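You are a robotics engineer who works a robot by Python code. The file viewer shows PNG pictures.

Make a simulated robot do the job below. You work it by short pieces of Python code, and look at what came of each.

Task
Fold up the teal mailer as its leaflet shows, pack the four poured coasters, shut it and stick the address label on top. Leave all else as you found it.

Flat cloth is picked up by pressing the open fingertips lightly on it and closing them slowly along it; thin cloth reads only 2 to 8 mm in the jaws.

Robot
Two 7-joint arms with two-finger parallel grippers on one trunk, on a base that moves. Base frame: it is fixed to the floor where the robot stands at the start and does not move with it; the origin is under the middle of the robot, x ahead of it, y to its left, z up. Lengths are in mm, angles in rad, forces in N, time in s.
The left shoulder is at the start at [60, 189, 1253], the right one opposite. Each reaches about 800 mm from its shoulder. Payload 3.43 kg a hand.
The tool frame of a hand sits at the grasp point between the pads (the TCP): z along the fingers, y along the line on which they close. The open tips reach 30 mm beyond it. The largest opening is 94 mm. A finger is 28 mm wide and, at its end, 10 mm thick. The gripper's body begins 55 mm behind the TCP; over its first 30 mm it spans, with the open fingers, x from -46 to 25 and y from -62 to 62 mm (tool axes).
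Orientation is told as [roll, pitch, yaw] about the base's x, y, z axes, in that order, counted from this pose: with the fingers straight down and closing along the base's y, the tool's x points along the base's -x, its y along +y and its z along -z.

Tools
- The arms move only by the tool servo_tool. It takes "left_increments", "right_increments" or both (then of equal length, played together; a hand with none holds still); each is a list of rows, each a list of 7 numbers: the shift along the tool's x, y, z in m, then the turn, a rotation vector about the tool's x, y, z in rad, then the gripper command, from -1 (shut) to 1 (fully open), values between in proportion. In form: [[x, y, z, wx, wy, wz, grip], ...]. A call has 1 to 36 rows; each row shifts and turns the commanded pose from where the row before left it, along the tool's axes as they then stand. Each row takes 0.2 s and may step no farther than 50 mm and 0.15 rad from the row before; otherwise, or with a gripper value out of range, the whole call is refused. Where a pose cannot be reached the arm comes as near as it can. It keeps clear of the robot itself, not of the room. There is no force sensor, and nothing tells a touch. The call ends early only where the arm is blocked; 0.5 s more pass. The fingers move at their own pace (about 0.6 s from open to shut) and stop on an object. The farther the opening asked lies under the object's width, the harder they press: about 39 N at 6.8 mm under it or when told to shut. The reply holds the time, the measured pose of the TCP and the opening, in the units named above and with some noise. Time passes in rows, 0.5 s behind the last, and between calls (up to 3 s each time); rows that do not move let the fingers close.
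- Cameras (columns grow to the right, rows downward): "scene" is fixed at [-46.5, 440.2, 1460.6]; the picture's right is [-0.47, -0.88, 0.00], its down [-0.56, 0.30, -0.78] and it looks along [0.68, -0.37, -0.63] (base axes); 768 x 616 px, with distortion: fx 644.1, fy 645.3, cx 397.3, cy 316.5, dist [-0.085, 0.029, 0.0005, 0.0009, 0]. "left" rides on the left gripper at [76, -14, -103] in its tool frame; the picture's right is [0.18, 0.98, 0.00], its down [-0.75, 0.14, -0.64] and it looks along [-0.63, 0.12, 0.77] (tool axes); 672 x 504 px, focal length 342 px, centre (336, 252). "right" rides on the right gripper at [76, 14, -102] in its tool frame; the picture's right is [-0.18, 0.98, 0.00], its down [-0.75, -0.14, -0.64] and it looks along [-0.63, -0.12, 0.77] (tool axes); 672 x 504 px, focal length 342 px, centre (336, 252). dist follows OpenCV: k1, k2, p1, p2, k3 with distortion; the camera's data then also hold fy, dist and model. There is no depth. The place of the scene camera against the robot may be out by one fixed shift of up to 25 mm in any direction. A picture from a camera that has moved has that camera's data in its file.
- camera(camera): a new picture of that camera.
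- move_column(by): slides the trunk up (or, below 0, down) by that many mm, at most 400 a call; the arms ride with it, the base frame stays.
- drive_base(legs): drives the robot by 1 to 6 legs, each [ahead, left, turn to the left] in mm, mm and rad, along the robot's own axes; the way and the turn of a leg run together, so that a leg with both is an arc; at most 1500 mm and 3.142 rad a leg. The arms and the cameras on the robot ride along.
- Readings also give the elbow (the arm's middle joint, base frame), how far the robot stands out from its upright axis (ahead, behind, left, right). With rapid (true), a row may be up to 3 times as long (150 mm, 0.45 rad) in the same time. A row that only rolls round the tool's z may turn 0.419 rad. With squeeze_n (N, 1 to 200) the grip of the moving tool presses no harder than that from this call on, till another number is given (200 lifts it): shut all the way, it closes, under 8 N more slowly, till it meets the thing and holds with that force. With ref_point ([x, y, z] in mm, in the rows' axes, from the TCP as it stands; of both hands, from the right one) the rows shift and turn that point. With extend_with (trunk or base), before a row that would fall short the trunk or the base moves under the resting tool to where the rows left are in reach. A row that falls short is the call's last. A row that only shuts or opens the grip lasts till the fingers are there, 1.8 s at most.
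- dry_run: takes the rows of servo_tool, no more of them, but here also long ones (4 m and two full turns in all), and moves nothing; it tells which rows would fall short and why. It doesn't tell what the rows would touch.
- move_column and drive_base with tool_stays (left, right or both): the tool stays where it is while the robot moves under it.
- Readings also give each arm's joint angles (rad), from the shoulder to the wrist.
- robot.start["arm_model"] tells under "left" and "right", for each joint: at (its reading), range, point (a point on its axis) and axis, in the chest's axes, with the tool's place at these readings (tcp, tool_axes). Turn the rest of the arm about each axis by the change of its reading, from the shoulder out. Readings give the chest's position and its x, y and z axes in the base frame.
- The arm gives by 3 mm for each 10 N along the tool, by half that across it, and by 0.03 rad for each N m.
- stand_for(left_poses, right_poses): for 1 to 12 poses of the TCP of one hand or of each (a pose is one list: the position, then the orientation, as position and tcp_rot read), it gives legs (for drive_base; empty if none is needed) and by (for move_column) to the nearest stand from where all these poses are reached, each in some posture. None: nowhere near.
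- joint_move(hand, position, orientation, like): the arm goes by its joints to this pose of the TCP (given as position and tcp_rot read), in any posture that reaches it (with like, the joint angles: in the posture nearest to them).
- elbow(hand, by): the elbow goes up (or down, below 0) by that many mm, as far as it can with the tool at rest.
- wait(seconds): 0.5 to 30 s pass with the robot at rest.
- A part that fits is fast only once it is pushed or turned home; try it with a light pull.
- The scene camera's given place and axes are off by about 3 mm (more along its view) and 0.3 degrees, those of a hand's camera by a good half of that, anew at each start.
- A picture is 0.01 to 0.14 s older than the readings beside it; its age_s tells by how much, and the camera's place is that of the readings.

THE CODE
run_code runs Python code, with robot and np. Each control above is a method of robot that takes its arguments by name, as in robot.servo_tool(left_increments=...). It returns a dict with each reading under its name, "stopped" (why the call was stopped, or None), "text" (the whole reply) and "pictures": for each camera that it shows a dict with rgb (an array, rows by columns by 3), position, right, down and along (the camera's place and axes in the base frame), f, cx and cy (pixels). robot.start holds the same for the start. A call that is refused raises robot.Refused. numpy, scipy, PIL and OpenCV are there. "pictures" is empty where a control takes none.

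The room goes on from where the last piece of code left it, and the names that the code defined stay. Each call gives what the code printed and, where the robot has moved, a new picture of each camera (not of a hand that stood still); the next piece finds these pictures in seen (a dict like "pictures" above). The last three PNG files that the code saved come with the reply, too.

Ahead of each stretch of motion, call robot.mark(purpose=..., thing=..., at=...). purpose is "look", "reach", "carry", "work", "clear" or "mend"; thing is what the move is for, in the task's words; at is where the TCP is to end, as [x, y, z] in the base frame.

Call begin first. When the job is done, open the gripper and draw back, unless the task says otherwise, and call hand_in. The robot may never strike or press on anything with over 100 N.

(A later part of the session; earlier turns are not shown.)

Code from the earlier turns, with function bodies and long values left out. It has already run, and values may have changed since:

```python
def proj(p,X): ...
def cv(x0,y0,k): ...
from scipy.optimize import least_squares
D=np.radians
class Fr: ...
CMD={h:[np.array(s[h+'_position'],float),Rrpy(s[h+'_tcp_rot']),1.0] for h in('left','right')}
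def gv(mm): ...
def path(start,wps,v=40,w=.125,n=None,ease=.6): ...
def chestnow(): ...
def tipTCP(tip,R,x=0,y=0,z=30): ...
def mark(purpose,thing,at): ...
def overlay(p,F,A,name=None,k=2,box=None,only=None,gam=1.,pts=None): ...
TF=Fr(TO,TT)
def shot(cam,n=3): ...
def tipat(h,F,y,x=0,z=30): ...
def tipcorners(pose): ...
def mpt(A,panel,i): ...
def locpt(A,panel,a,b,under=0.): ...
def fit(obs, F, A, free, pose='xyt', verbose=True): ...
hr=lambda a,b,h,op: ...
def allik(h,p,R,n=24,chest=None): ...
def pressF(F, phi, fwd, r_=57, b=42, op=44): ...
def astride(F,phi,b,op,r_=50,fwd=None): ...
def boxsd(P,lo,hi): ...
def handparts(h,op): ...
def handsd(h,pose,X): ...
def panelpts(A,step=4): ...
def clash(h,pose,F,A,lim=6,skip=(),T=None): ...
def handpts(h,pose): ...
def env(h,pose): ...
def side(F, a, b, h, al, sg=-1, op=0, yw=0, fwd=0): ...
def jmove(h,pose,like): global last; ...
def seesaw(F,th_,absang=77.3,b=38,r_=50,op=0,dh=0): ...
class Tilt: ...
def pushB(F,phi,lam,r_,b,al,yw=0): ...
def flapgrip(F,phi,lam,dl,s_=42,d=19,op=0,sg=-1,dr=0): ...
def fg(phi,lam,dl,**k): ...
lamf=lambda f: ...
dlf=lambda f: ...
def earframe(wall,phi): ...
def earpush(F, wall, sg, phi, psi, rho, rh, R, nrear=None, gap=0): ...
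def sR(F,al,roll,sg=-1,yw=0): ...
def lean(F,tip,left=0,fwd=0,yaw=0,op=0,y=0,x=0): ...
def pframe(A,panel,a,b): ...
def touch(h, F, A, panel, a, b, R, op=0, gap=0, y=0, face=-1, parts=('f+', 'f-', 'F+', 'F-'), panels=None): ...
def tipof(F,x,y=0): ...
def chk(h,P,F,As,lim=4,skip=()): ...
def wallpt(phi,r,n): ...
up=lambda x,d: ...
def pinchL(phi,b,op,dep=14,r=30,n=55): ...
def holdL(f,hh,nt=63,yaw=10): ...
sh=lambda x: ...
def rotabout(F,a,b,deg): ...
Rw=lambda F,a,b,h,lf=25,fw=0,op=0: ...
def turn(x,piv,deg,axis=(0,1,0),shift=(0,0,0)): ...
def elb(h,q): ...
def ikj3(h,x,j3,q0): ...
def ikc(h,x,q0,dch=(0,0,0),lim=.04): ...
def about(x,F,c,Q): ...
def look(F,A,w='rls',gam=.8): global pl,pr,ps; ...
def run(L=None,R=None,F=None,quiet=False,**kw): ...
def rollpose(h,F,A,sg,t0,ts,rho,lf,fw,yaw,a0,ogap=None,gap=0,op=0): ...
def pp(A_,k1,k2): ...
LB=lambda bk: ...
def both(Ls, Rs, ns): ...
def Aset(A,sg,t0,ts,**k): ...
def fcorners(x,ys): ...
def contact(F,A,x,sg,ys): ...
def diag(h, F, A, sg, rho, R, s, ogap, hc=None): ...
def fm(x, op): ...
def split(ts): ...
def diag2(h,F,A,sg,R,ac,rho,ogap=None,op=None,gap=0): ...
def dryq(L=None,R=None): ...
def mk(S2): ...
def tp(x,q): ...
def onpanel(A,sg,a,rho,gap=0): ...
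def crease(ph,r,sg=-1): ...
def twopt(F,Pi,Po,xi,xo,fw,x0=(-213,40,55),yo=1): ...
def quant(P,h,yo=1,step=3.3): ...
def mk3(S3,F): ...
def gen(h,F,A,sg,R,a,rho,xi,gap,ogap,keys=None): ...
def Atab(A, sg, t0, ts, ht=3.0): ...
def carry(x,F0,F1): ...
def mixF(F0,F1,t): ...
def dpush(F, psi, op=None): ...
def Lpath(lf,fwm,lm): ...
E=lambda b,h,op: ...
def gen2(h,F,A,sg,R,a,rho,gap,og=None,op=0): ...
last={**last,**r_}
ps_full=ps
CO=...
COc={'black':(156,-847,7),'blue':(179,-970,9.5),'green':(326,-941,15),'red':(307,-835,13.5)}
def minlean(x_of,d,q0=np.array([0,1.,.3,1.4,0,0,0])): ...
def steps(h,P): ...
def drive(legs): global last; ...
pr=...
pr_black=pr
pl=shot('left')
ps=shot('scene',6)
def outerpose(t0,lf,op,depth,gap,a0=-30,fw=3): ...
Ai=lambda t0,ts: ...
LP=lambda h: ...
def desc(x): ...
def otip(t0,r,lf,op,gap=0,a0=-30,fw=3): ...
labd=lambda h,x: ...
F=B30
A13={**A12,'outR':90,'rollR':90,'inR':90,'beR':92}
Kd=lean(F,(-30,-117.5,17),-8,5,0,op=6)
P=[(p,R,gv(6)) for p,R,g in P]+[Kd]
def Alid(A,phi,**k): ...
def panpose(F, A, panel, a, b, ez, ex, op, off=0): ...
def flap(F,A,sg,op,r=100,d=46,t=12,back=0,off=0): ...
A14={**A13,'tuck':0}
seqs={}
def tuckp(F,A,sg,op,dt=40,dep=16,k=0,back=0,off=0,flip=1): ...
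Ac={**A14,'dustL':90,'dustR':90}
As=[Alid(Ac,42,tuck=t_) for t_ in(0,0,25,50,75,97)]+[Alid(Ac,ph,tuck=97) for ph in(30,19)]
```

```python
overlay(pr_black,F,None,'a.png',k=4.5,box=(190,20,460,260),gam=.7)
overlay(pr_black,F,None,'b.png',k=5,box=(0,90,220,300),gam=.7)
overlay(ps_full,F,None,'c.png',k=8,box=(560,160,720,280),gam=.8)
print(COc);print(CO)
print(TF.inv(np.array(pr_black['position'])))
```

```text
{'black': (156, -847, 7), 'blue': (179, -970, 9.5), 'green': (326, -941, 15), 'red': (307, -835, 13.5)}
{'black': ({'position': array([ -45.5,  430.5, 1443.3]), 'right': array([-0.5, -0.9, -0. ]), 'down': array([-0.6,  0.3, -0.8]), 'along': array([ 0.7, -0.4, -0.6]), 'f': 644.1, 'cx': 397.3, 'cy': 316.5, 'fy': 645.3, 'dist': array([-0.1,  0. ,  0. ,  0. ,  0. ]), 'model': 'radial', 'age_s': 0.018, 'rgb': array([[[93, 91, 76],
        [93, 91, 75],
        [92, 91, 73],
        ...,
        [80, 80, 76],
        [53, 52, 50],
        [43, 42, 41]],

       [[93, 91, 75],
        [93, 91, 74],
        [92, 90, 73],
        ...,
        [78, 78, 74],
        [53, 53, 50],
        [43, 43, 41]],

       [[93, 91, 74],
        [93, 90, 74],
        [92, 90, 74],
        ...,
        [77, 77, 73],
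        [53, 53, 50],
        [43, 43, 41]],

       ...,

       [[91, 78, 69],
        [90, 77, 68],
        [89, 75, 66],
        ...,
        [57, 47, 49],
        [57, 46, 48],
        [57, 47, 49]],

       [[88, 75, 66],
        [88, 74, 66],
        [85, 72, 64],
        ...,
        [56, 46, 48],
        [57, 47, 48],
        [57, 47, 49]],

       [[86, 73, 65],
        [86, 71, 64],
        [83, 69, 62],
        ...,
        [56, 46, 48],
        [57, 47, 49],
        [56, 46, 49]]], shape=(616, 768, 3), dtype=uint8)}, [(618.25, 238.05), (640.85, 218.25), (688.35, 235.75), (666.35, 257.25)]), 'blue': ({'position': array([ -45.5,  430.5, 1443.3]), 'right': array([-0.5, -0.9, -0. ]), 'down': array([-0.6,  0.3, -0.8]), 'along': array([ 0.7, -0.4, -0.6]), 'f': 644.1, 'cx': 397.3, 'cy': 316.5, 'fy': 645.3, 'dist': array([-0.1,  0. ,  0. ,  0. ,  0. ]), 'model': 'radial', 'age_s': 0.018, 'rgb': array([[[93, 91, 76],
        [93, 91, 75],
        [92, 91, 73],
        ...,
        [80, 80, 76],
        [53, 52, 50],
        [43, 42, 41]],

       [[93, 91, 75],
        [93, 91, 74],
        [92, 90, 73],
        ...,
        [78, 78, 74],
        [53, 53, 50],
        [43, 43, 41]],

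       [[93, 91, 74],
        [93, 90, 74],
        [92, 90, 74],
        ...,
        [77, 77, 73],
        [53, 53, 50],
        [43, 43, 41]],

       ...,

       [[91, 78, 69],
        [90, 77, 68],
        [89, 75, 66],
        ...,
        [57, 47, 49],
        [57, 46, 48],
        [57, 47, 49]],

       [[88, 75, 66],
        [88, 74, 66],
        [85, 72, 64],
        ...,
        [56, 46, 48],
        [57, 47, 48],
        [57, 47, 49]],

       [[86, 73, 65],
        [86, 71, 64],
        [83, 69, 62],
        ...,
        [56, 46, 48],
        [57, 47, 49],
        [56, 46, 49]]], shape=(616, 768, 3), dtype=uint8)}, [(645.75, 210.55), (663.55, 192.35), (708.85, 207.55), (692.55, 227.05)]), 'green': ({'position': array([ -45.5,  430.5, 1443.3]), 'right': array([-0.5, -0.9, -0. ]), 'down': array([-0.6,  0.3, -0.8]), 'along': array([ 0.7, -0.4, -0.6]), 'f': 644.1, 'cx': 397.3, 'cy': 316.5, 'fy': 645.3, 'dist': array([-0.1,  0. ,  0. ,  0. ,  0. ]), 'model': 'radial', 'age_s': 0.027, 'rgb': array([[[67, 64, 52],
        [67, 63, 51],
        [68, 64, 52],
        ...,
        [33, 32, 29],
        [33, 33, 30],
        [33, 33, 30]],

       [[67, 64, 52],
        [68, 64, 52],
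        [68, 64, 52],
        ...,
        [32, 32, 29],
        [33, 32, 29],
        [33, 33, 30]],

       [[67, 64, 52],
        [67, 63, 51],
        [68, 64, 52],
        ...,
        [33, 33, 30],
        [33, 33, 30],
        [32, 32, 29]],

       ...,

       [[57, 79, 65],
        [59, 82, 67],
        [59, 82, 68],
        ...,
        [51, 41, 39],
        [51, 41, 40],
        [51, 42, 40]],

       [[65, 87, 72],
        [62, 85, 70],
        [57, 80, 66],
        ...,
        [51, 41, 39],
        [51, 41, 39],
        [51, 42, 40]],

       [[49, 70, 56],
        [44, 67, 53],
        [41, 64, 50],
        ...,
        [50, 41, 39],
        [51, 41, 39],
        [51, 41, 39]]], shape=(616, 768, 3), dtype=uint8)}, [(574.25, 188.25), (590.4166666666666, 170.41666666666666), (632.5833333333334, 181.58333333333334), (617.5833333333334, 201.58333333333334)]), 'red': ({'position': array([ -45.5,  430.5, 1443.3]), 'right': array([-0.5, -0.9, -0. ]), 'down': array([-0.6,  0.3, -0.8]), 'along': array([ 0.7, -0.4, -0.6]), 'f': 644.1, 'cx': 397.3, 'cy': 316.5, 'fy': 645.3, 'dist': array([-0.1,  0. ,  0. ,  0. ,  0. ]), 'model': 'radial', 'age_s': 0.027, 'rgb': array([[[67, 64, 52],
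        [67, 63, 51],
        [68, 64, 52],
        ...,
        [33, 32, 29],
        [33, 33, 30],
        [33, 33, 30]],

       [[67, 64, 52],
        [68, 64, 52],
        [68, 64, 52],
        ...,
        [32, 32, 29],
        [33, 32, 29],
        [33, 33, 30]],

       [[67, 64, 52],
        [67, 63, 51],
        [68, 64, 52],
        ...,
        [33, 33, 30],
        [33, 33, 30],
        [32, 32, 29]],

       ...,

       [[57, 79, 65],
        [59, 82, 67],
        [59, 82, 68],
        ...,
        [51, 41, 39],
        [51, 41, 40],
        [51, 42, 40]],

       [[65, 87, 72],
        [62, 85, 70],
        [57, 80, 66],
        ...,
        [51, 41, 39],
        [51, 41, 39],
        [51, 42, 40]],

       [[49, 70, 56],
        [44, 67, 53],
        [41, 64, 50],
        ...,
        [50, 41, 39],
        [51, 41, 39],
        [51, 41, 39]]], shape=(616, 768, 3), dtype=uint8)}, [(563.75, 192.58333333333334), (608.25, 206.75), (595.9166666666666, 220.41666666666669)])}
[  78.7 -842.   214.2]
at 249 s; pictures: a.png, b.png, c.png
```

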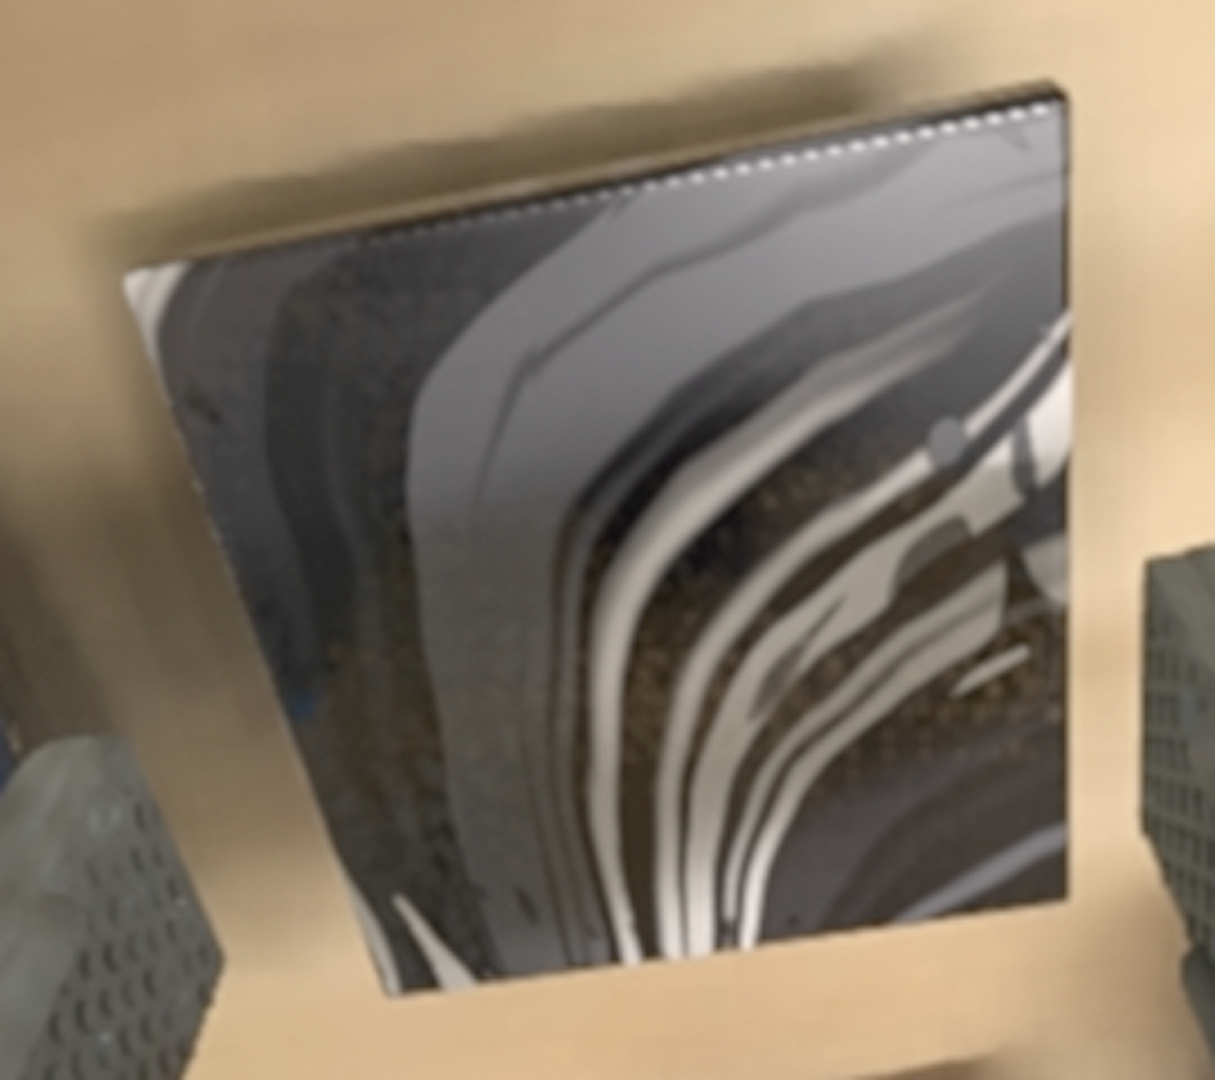

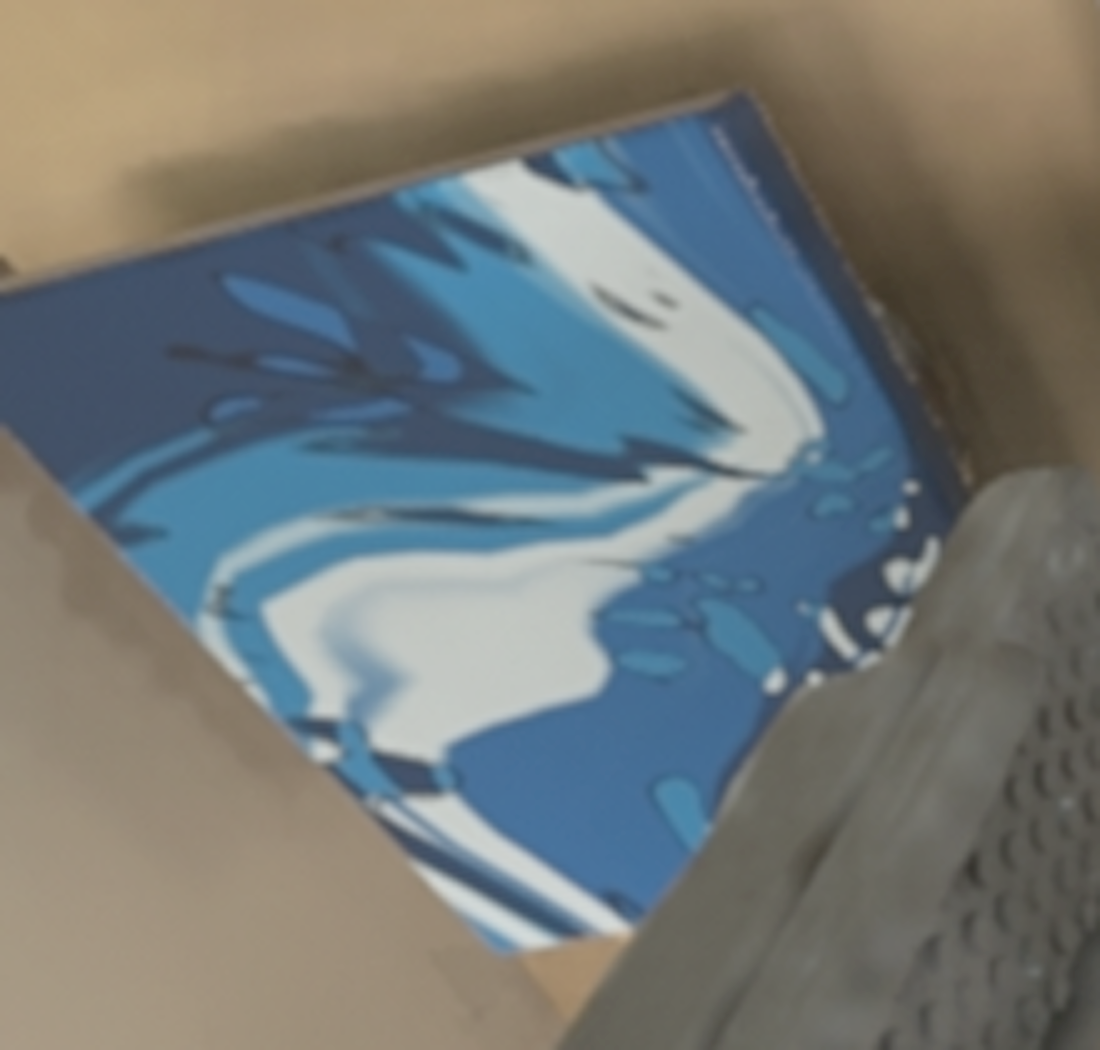

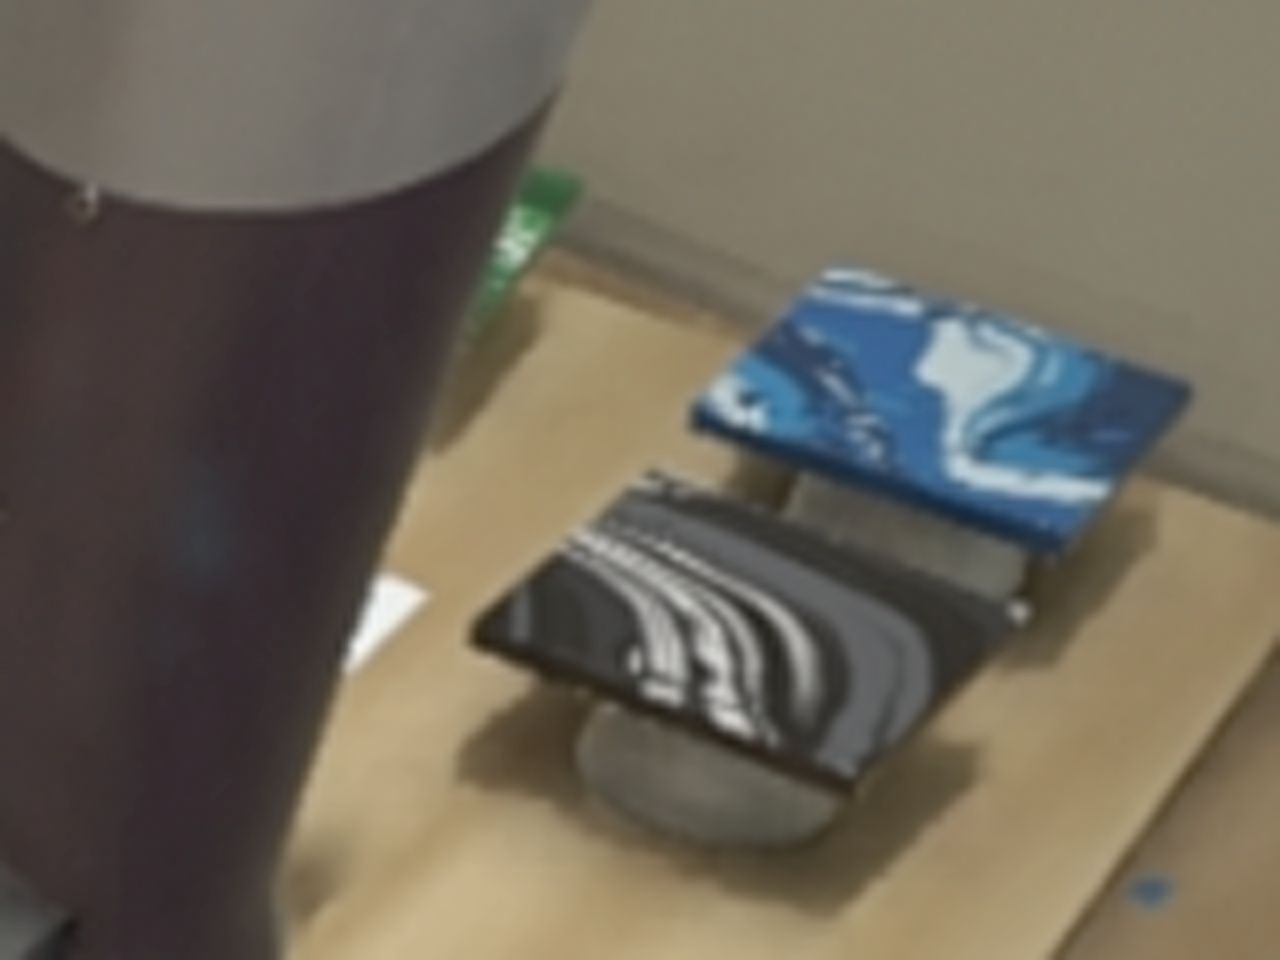

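```python
def sq(x):
    u,w,h,t,s=x;c,n=np.cos(D(t)),np.sin(D(t))
    return np.array([[u+s/2*(c*i-n*j),w+s/2*(n*i+c*j),h] for i,j in((1,1),(1,-1),(-1,-1),(-1,1))])  # FL(far-left),FR,NR,NL
def fitsq(obs,x0,wh=0,ws=0):
    def f(x):
        X=TF.p(sq(x));o=[]
        for p,i,uv,wt in obs: o+=list((proj(p,X[i])[0]-uv)*wt)
        return np.r_[o,(x[2]-x0[2])*wh,(x[4]-x0[4])*ws]
    r_=least_squares(f,np.array(x0,float));print(r_.x.round(2).tolist(),'res',r_.fun.round(1));return r_.x
ca_=cv(190,20,4.5)
ob=[(pr_black,0,ca_(1068,900),1),(pr_black,1,ca_(388,996),1),(pr_black,2,ca_(123,277),1),(pr_black,3,ca_(1068,97),1)]
for h0 in(46,48,50): fitsq(ob,[156,-847,h0,7,90],wh=100)
cs=cv(560,160,8)
os_=[(ps_full,0,cs(468,628),1),(ps_full,1,cs(650,468),1),(ps_full,2,cs(1032,607),1),(ps_full,3,cs(853,780),1)]
xb=fitsq(ob+os_,[156,-847,48,7,90])
osb=[(ps_full,0,cs(690,405),1),(ps_full,1,cs(832,262),1),(ps_full,2,cs(1192,383),1),(ps_full,3,cs(1058,535),1)]
cb_=cv(0,90,5)
xl=fitsq(osb+[(pr_black,3,cb_(712,114),1),(pr_black,1,cb_(503,953),1)],[179,-970,48,9.5,90])
```

```text
[155.9, -846.32, 46.0, 6.16, 93.07] res [-0.1  0.6 -0.3  0.3  0.8 -0.  -0.5 -0.6  0.   0. ]
[154.98, -846.27, 48.0, 6.16, 91.96] res [-0.1  0.6 -0.3  0.3  0.8 -0.  -0.5 -0.6  0.   0. ]
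[154.07, -846.22, 50.0, 6.16, 90.86] res [-0.1  0.6 -0.3  0.3  0.8 -0.  -0.5 -0.6 -0.   0. ]
[154.77, -846.22, 48.64, 6.19, 91.6] res [-0.   0.7 -0.2  0.4  0.9  0.2 -0.5 -0.4 -0.2 -0.5  0.7 -0.   0.8  1.2
  1.1  0.8  0.   0. ]
[179.92, -975.74, 45.63, 9.73, 92.7] res [-0.2  0.3  0.3  0.1  2.   0.4  2.4  0.9  0.1  1.   0.5 -0.  -0.   0. ]
at 249 s; pictures: none, as the robot has not moved
```

```python
Lw=lean(F,(62,160,222),-8,3,-90,op=80)
L0=tuple(CMD['left'])
PL=path(L0,[(L0[0]+[0,0,22],L0[1],L0[2]),lean(F,(18,128,150),4,1,-90,op=74),Lw],n=11)
PL=quant(PL,'left',0)
R0=tuple(CMD['right'])
Rk=[lean(F,(-30,-116,24),-7,5,0,op=21),lean(F,(-30,-112.5,30),-3,5,0,op=34)]
PR=[R0,lean(F,(-30,-116.5,22),-7.5,5,0,op=6),Rk[0],Rk[1]]+path(Rk[1],[lean(F,(-30,-111,55),0,5,0,op=40),lean(F,(-30,-112,88),0,4,0,op=44)],n=7)
PR=quant(PR,'right',0)
chk('left',PL,F,A13,lim=8);chk('right',PR,F,A13,lim=3)
print(steps('left',PL),steps('right',PR),dryq(L=PL,R=PR))
```

```text
[ -1. 110.  77.] op 69 [('f-', 'feL', 5), ('f+', 'beL', 5), ('f+', 'outL', 4), ('f-', 'outL', 4), ('f+', 'rollL', 3), ('f-', 'rollL', 3), ('f+', 'inL', 3), ('f-', 'inL', 3)] (73, 214, 320)
[ -1. 109.  92.] op 69 [] (89, 220, 320)
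[  2. 112. 110.] op 69 [] (107, 233, 312)
[  8. 118. 127.] op 69 [] (124, 251, 299)
[ 15. 125. 143.] op 73 [] (141, 269, 285)
[ 22. 132. 159.] op 73 [] (157, 283, 273)
[ 30. 138. 175.] op 73 [] (173, 293, 259)
[ 39. 144. 190.] op 77 [] (187, 305, 245)
[ 49. 151. 205.] op 77 [] (201, 317, 230)
[ 58. 157. 216.] op 77 [] (212, 327, 218)
[ 62. 160. 222.] op 77 [] (217, 332, 212)
[ -30. -118.   17.] op 6 [('f+', 'feR', 0), ('f-', 'feR', 2), ('F-', 'feR', -2), ('f-', 'outR', -1), ('F-', 'outR', -5), ('F-', 'rollR', -5), ('f+', 'inR', -3), ('F+', 'inR', 1), ('F-', 'inR', 1)] (13, 44, 543)
[ -30. -117.   22.] op 6 [('f+', 'feR', 1), ('f-', 'feR', 1), ('F-', 'feR', -2), ('f-', 'outR', -2), ('F-', 'outR', -5), ('F-', 'rollR', -5), ('f+', 'inR', -2), ('F+', 'inR', 2), ('F-', 'inR', 2)] (19, 47, 544)
[ -30. -116.   24.] op 21 [('F-', 'outR', 2), ('F-', 'rollR', 2)] (20, 49, 546)
[ -30. -113.   30.] op 34 [] (27, 50, 553)
[ -30. -112.   34.] op 34 [] (31, 50, 554)
[ -30. -112.   43.] op 34 [] (40, 50, 556)
[ -30. -111.   54.] op 40 [] (52, 50, 559)
[ -30. -111.   64.] op 40 [] (63, 50, 559)
[ -30. -111.   75.] op 40 [] (74, 49, 559)
[ -30. -112.   84.] op 43 [] (82, 48, 559)
[ -30. -112.   88.] op 43 [] (87, 49, 559)
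(np.float64(20.1), np.float64(0.044)) (np.float64(10.8), np.float64(0.07)) OK
at 249 s; pictures: scene
```

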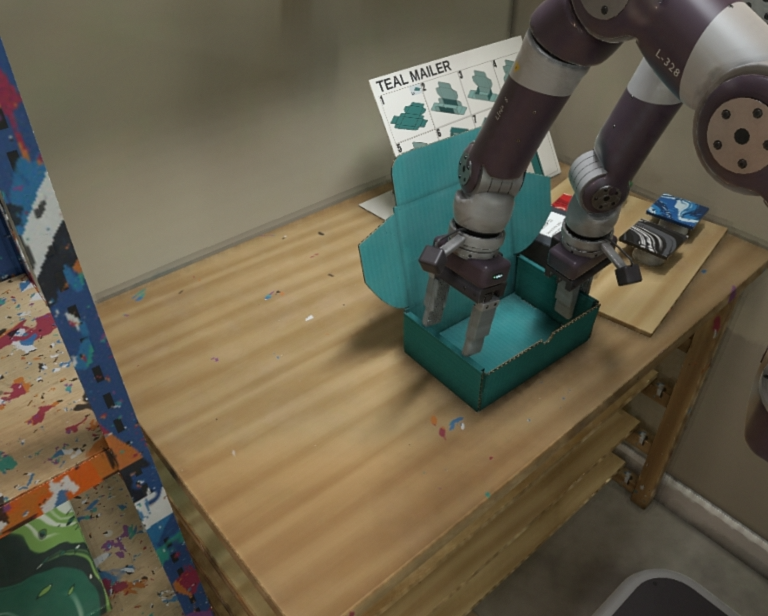

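```python
PR=PR[:3]+[(PR[2][0],PR[2][1],gv(26))]+PR[3:]
mark('clear','teal mailer',PR[-1][0])
run(L=PL,R=PR,F=F,squeeze_n=200)
look(F,A13,'rs');overlay(ps,F,None,'c.png',k=6,box=(460,230,640,380),gam=.7)
```

```text
left at [ 60.6 166.8 250.7] err [ 0.1  2.7 -1. ] rot err mrad [ -3.3  11.3 -11.4] open 77.3 q [0.2, 0.9, -0.26, 1.55, 0.19, 0.96, -1.93]
right at [ -35.  -112.1  122. ] err [-2.9 -0.1  4.1] rot err mrad [ 8.  -2.2 -5.1] open 43.5 q [-0.44, 0.94, -0.21, 1.99, -0.1, 0.35, 0.58]
at 252 s; pictures: scene, right, left, b.png, a.png, c.png
```

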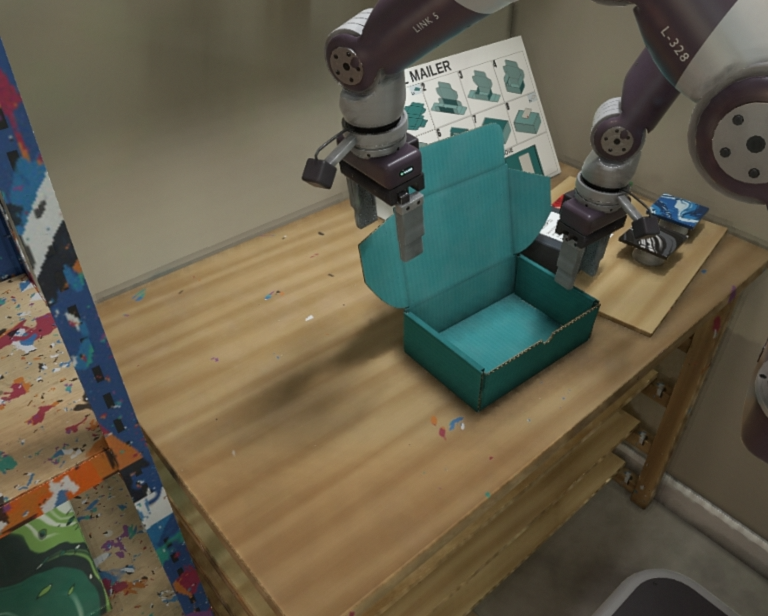

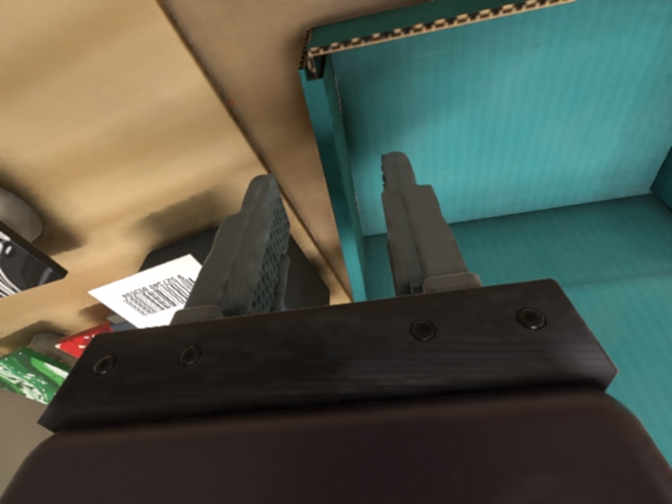

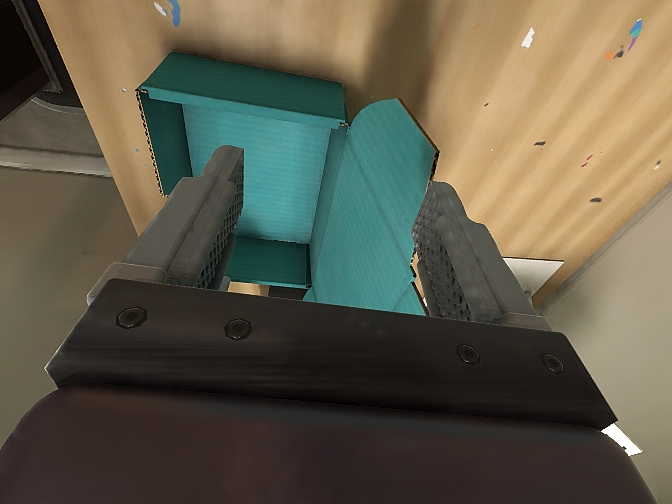

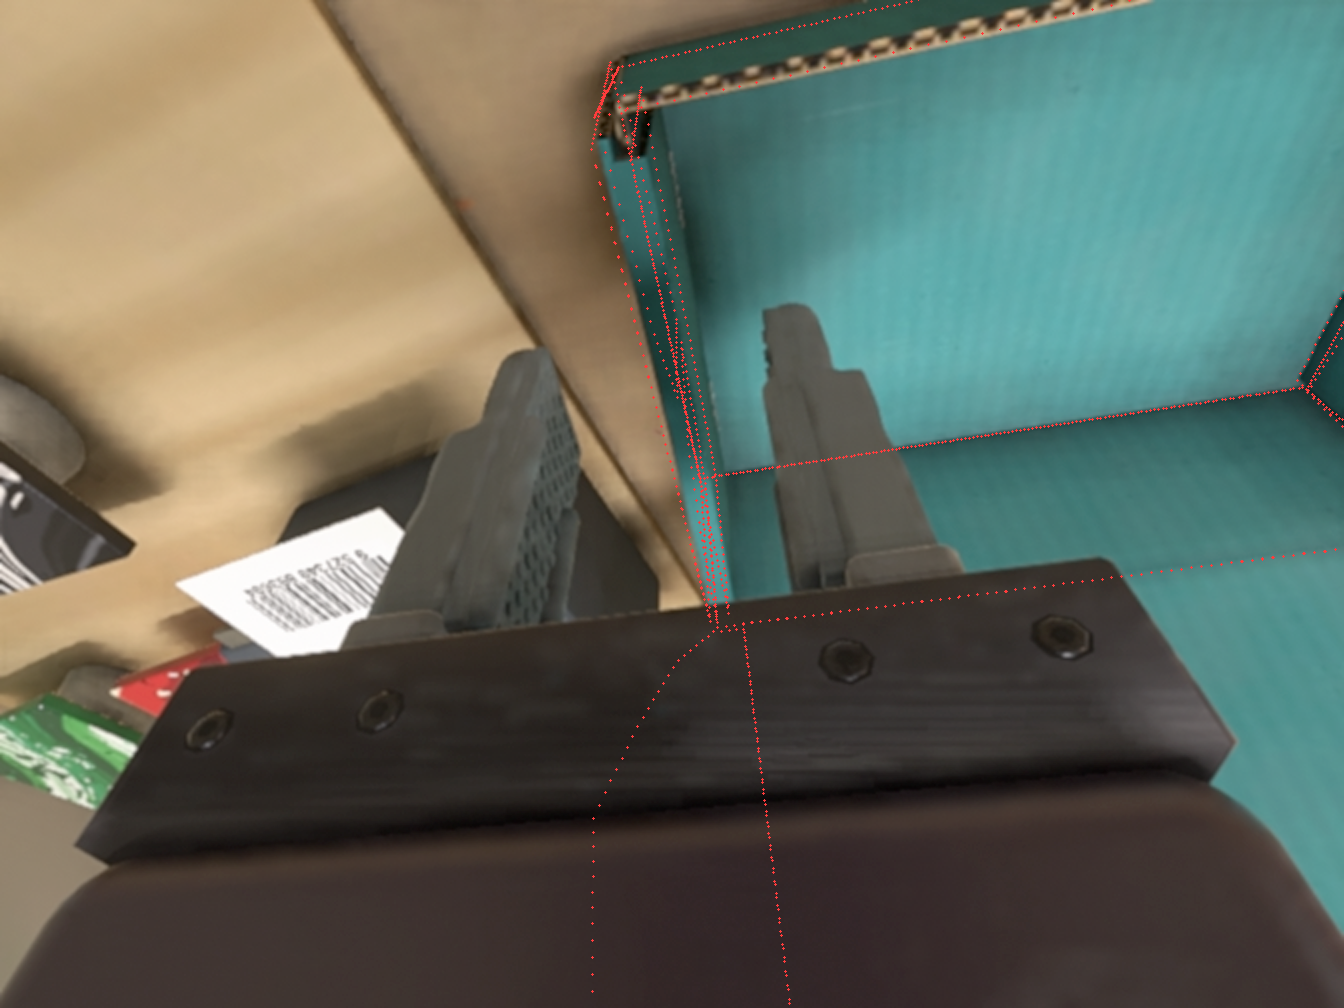

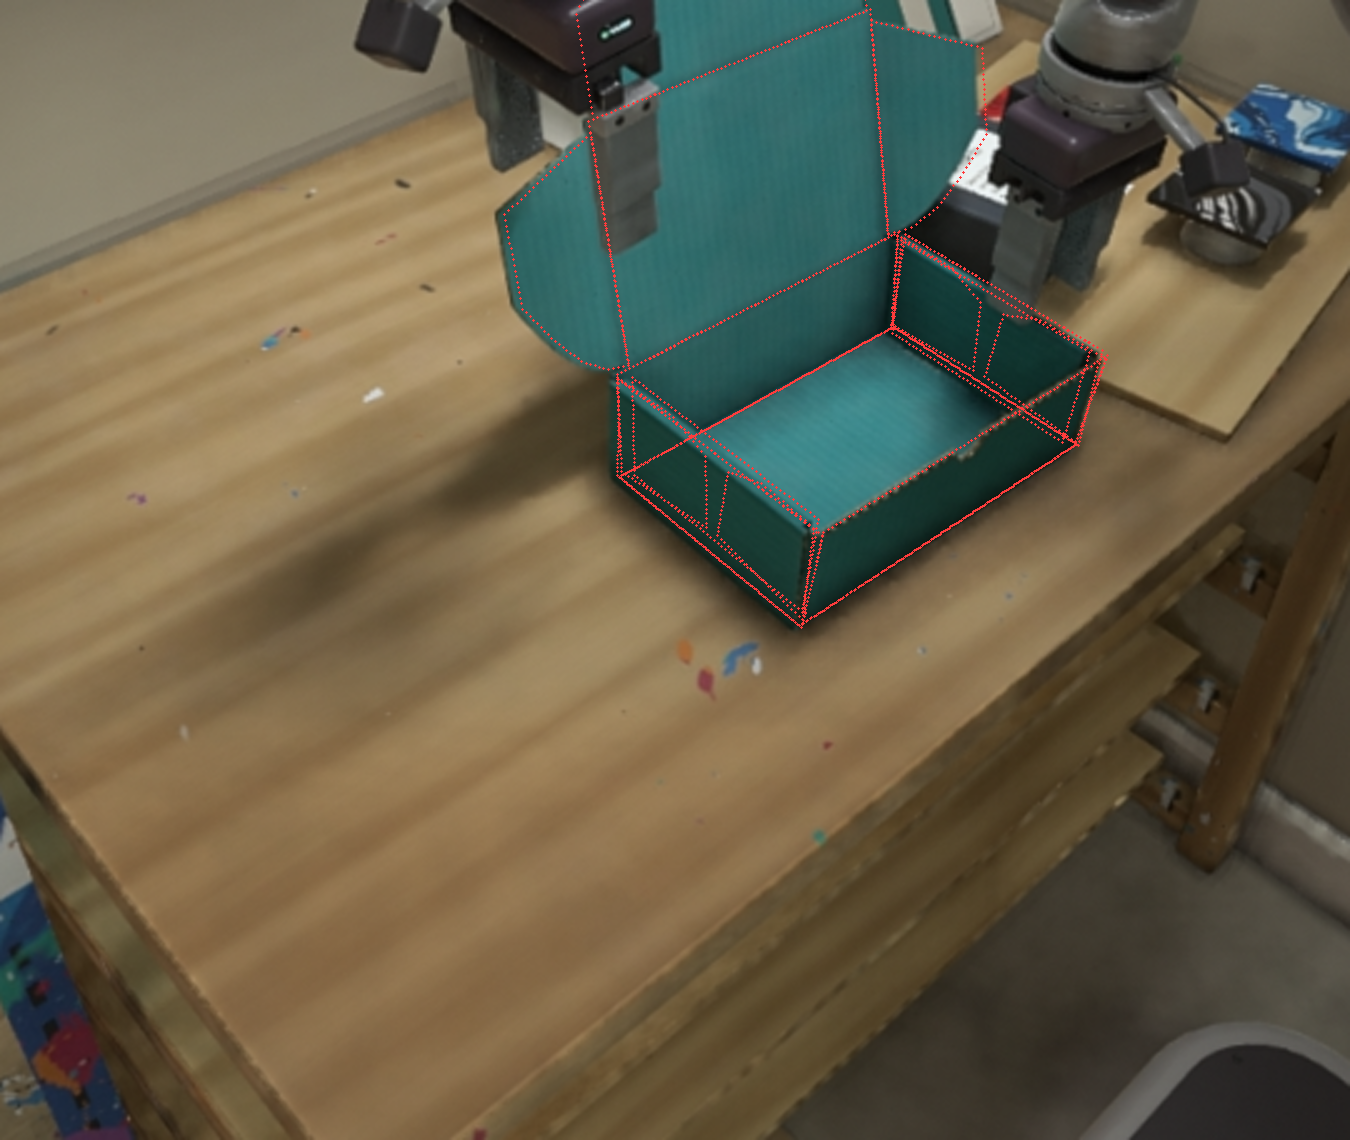

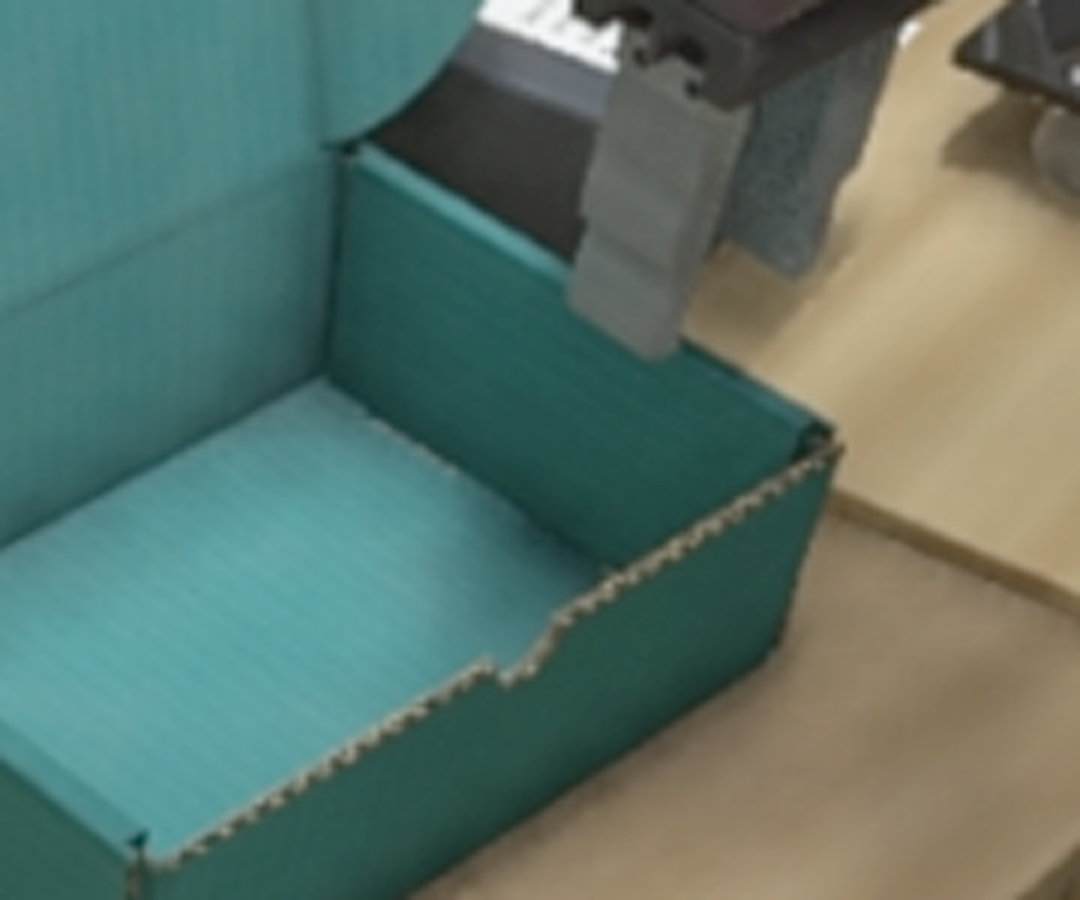

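```python
pr=shot('right',6);pl=shot('left',6)
overlay(pr,F,None,'a.png',k=5.5,box=(270,10,430,260),gam=.65)
overlay(pl,F,None,'b.png',k=5,box=(120,30,380,300),gam=.7)
```

```text
at 252 s; pictures: a.png, b.png
```

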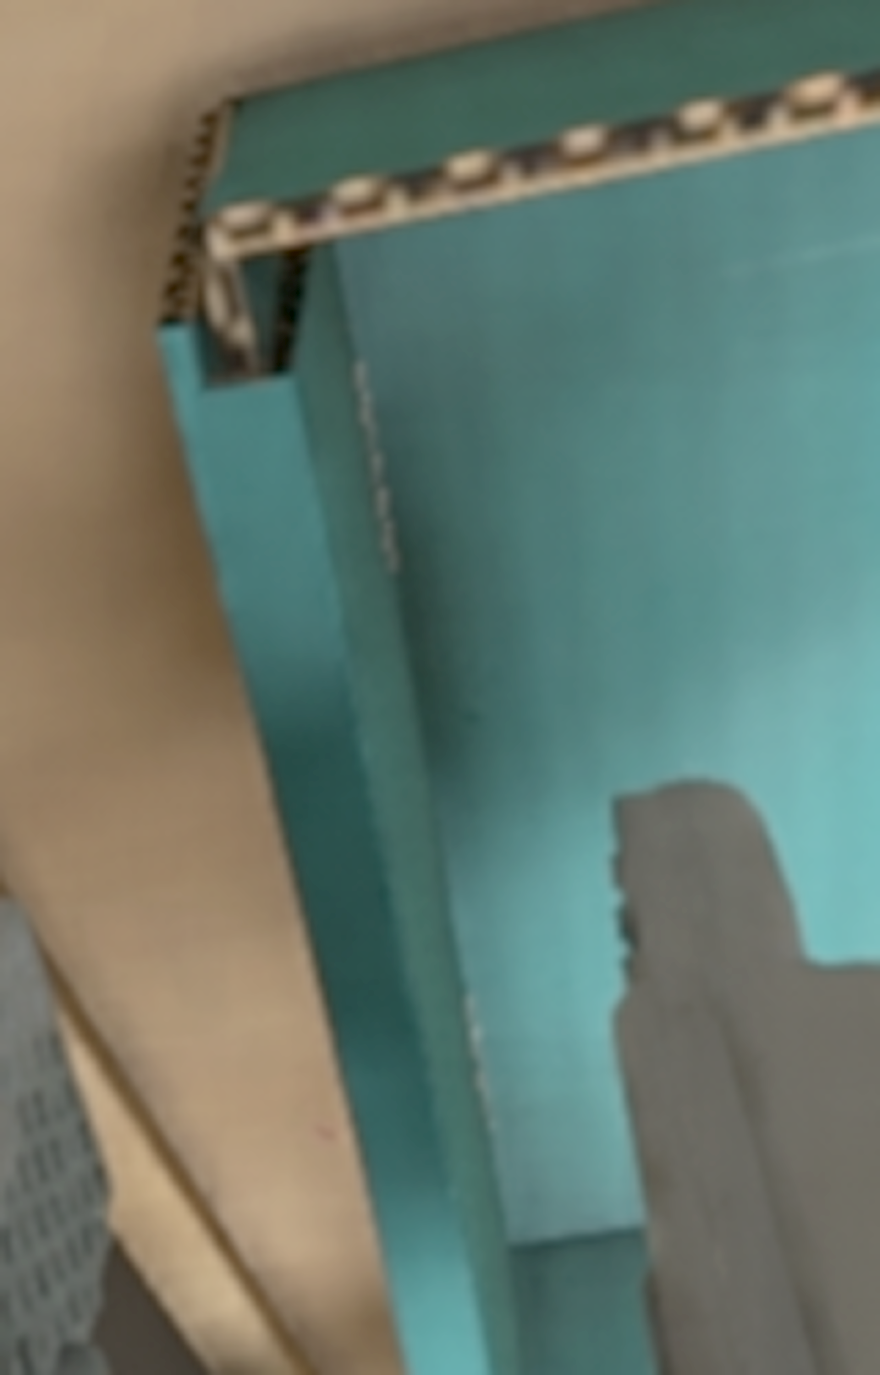

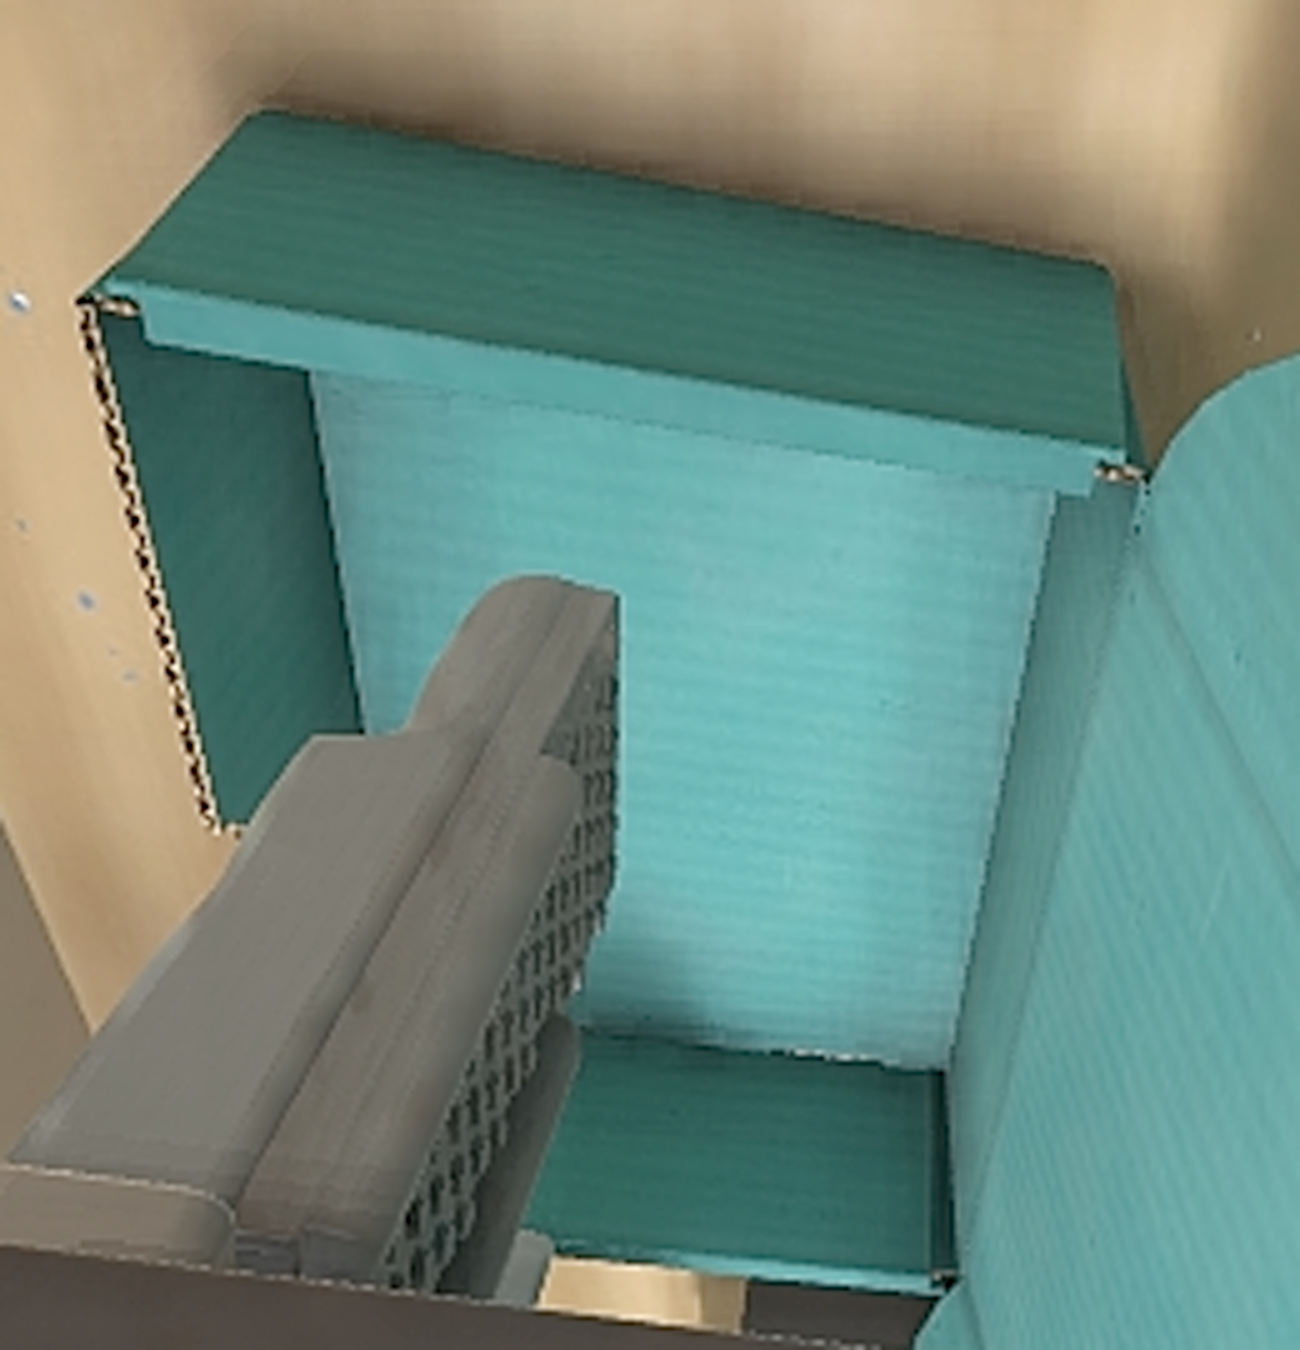

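```python
ca_=cv(270,10,5.5);cb_=cv(120,30,5);c2=cv(0,0,2)
obs=[(pr,'front',-76.5,-116,ca_(236,108)),(pr,'front',-149.5,-116,ca_(220,232)),(pr,'outR',-77.5,-191,ca_(175,322)),(pr,'inR',-74,-198,ca_(282,375)),
 (pl,'front',-149.5,116,cb_(88,300)),(pl,'outL',-77.5,118,cb_(256,118)),(pl,'outL',77.5,118,cb_(1106,272)),(pl,'outL',77.5,191,cb_(1122,456)),(pl,'outL',-77.5,191,cb_(103,285)),(pl,'back',149,116,cb_(1145,478)),
 (pl,'dustL',214,171,(399,98.5)),(pl,'dustL',268,171,(439,151))]
B31,A15=fit(obs,F,A13,['front','back','lid','dustL'])
F=B31;print(TF.inv(F.p(0,0,0)),np.degrees(F.th-TF.th))
overlay(pr,F,A15,'b.png',k=2,gam=.8);overlay(pl,F,A15,'c.png',k=2,gam=.8);overlay(shot('scene'),F,A15,'a.png',k=3,box=(330,100,720,430))
print(tipat('right',F,0),tipat('right',F,26.7))
```

```text
shift [-0.7  3.5 -0. ] rot [-0.   0.  -0.3] {'front': np.float64(84.8), 'back': np.float64(84.5), 'lid': np.float64(-8.9), 'dustL': np.float64(-0.2)} res [ 2.8  0.1 -3.7  1.   2.7  0.5  3.  -3.1 -2.7  0.7 -0.1  0.2 -0.4  0.9
 -1.4  2.   1.1  2.2 -0.   0.7 -0.   0.1  0.  -0.3]
[ 175.6 -471.7    0. ] -2.4755646257033685
[ -31.6 -115.5   92.1] [-31.6 -88.8  92.3]
at 252 s; pictures: b.png, c.png, a.png
```

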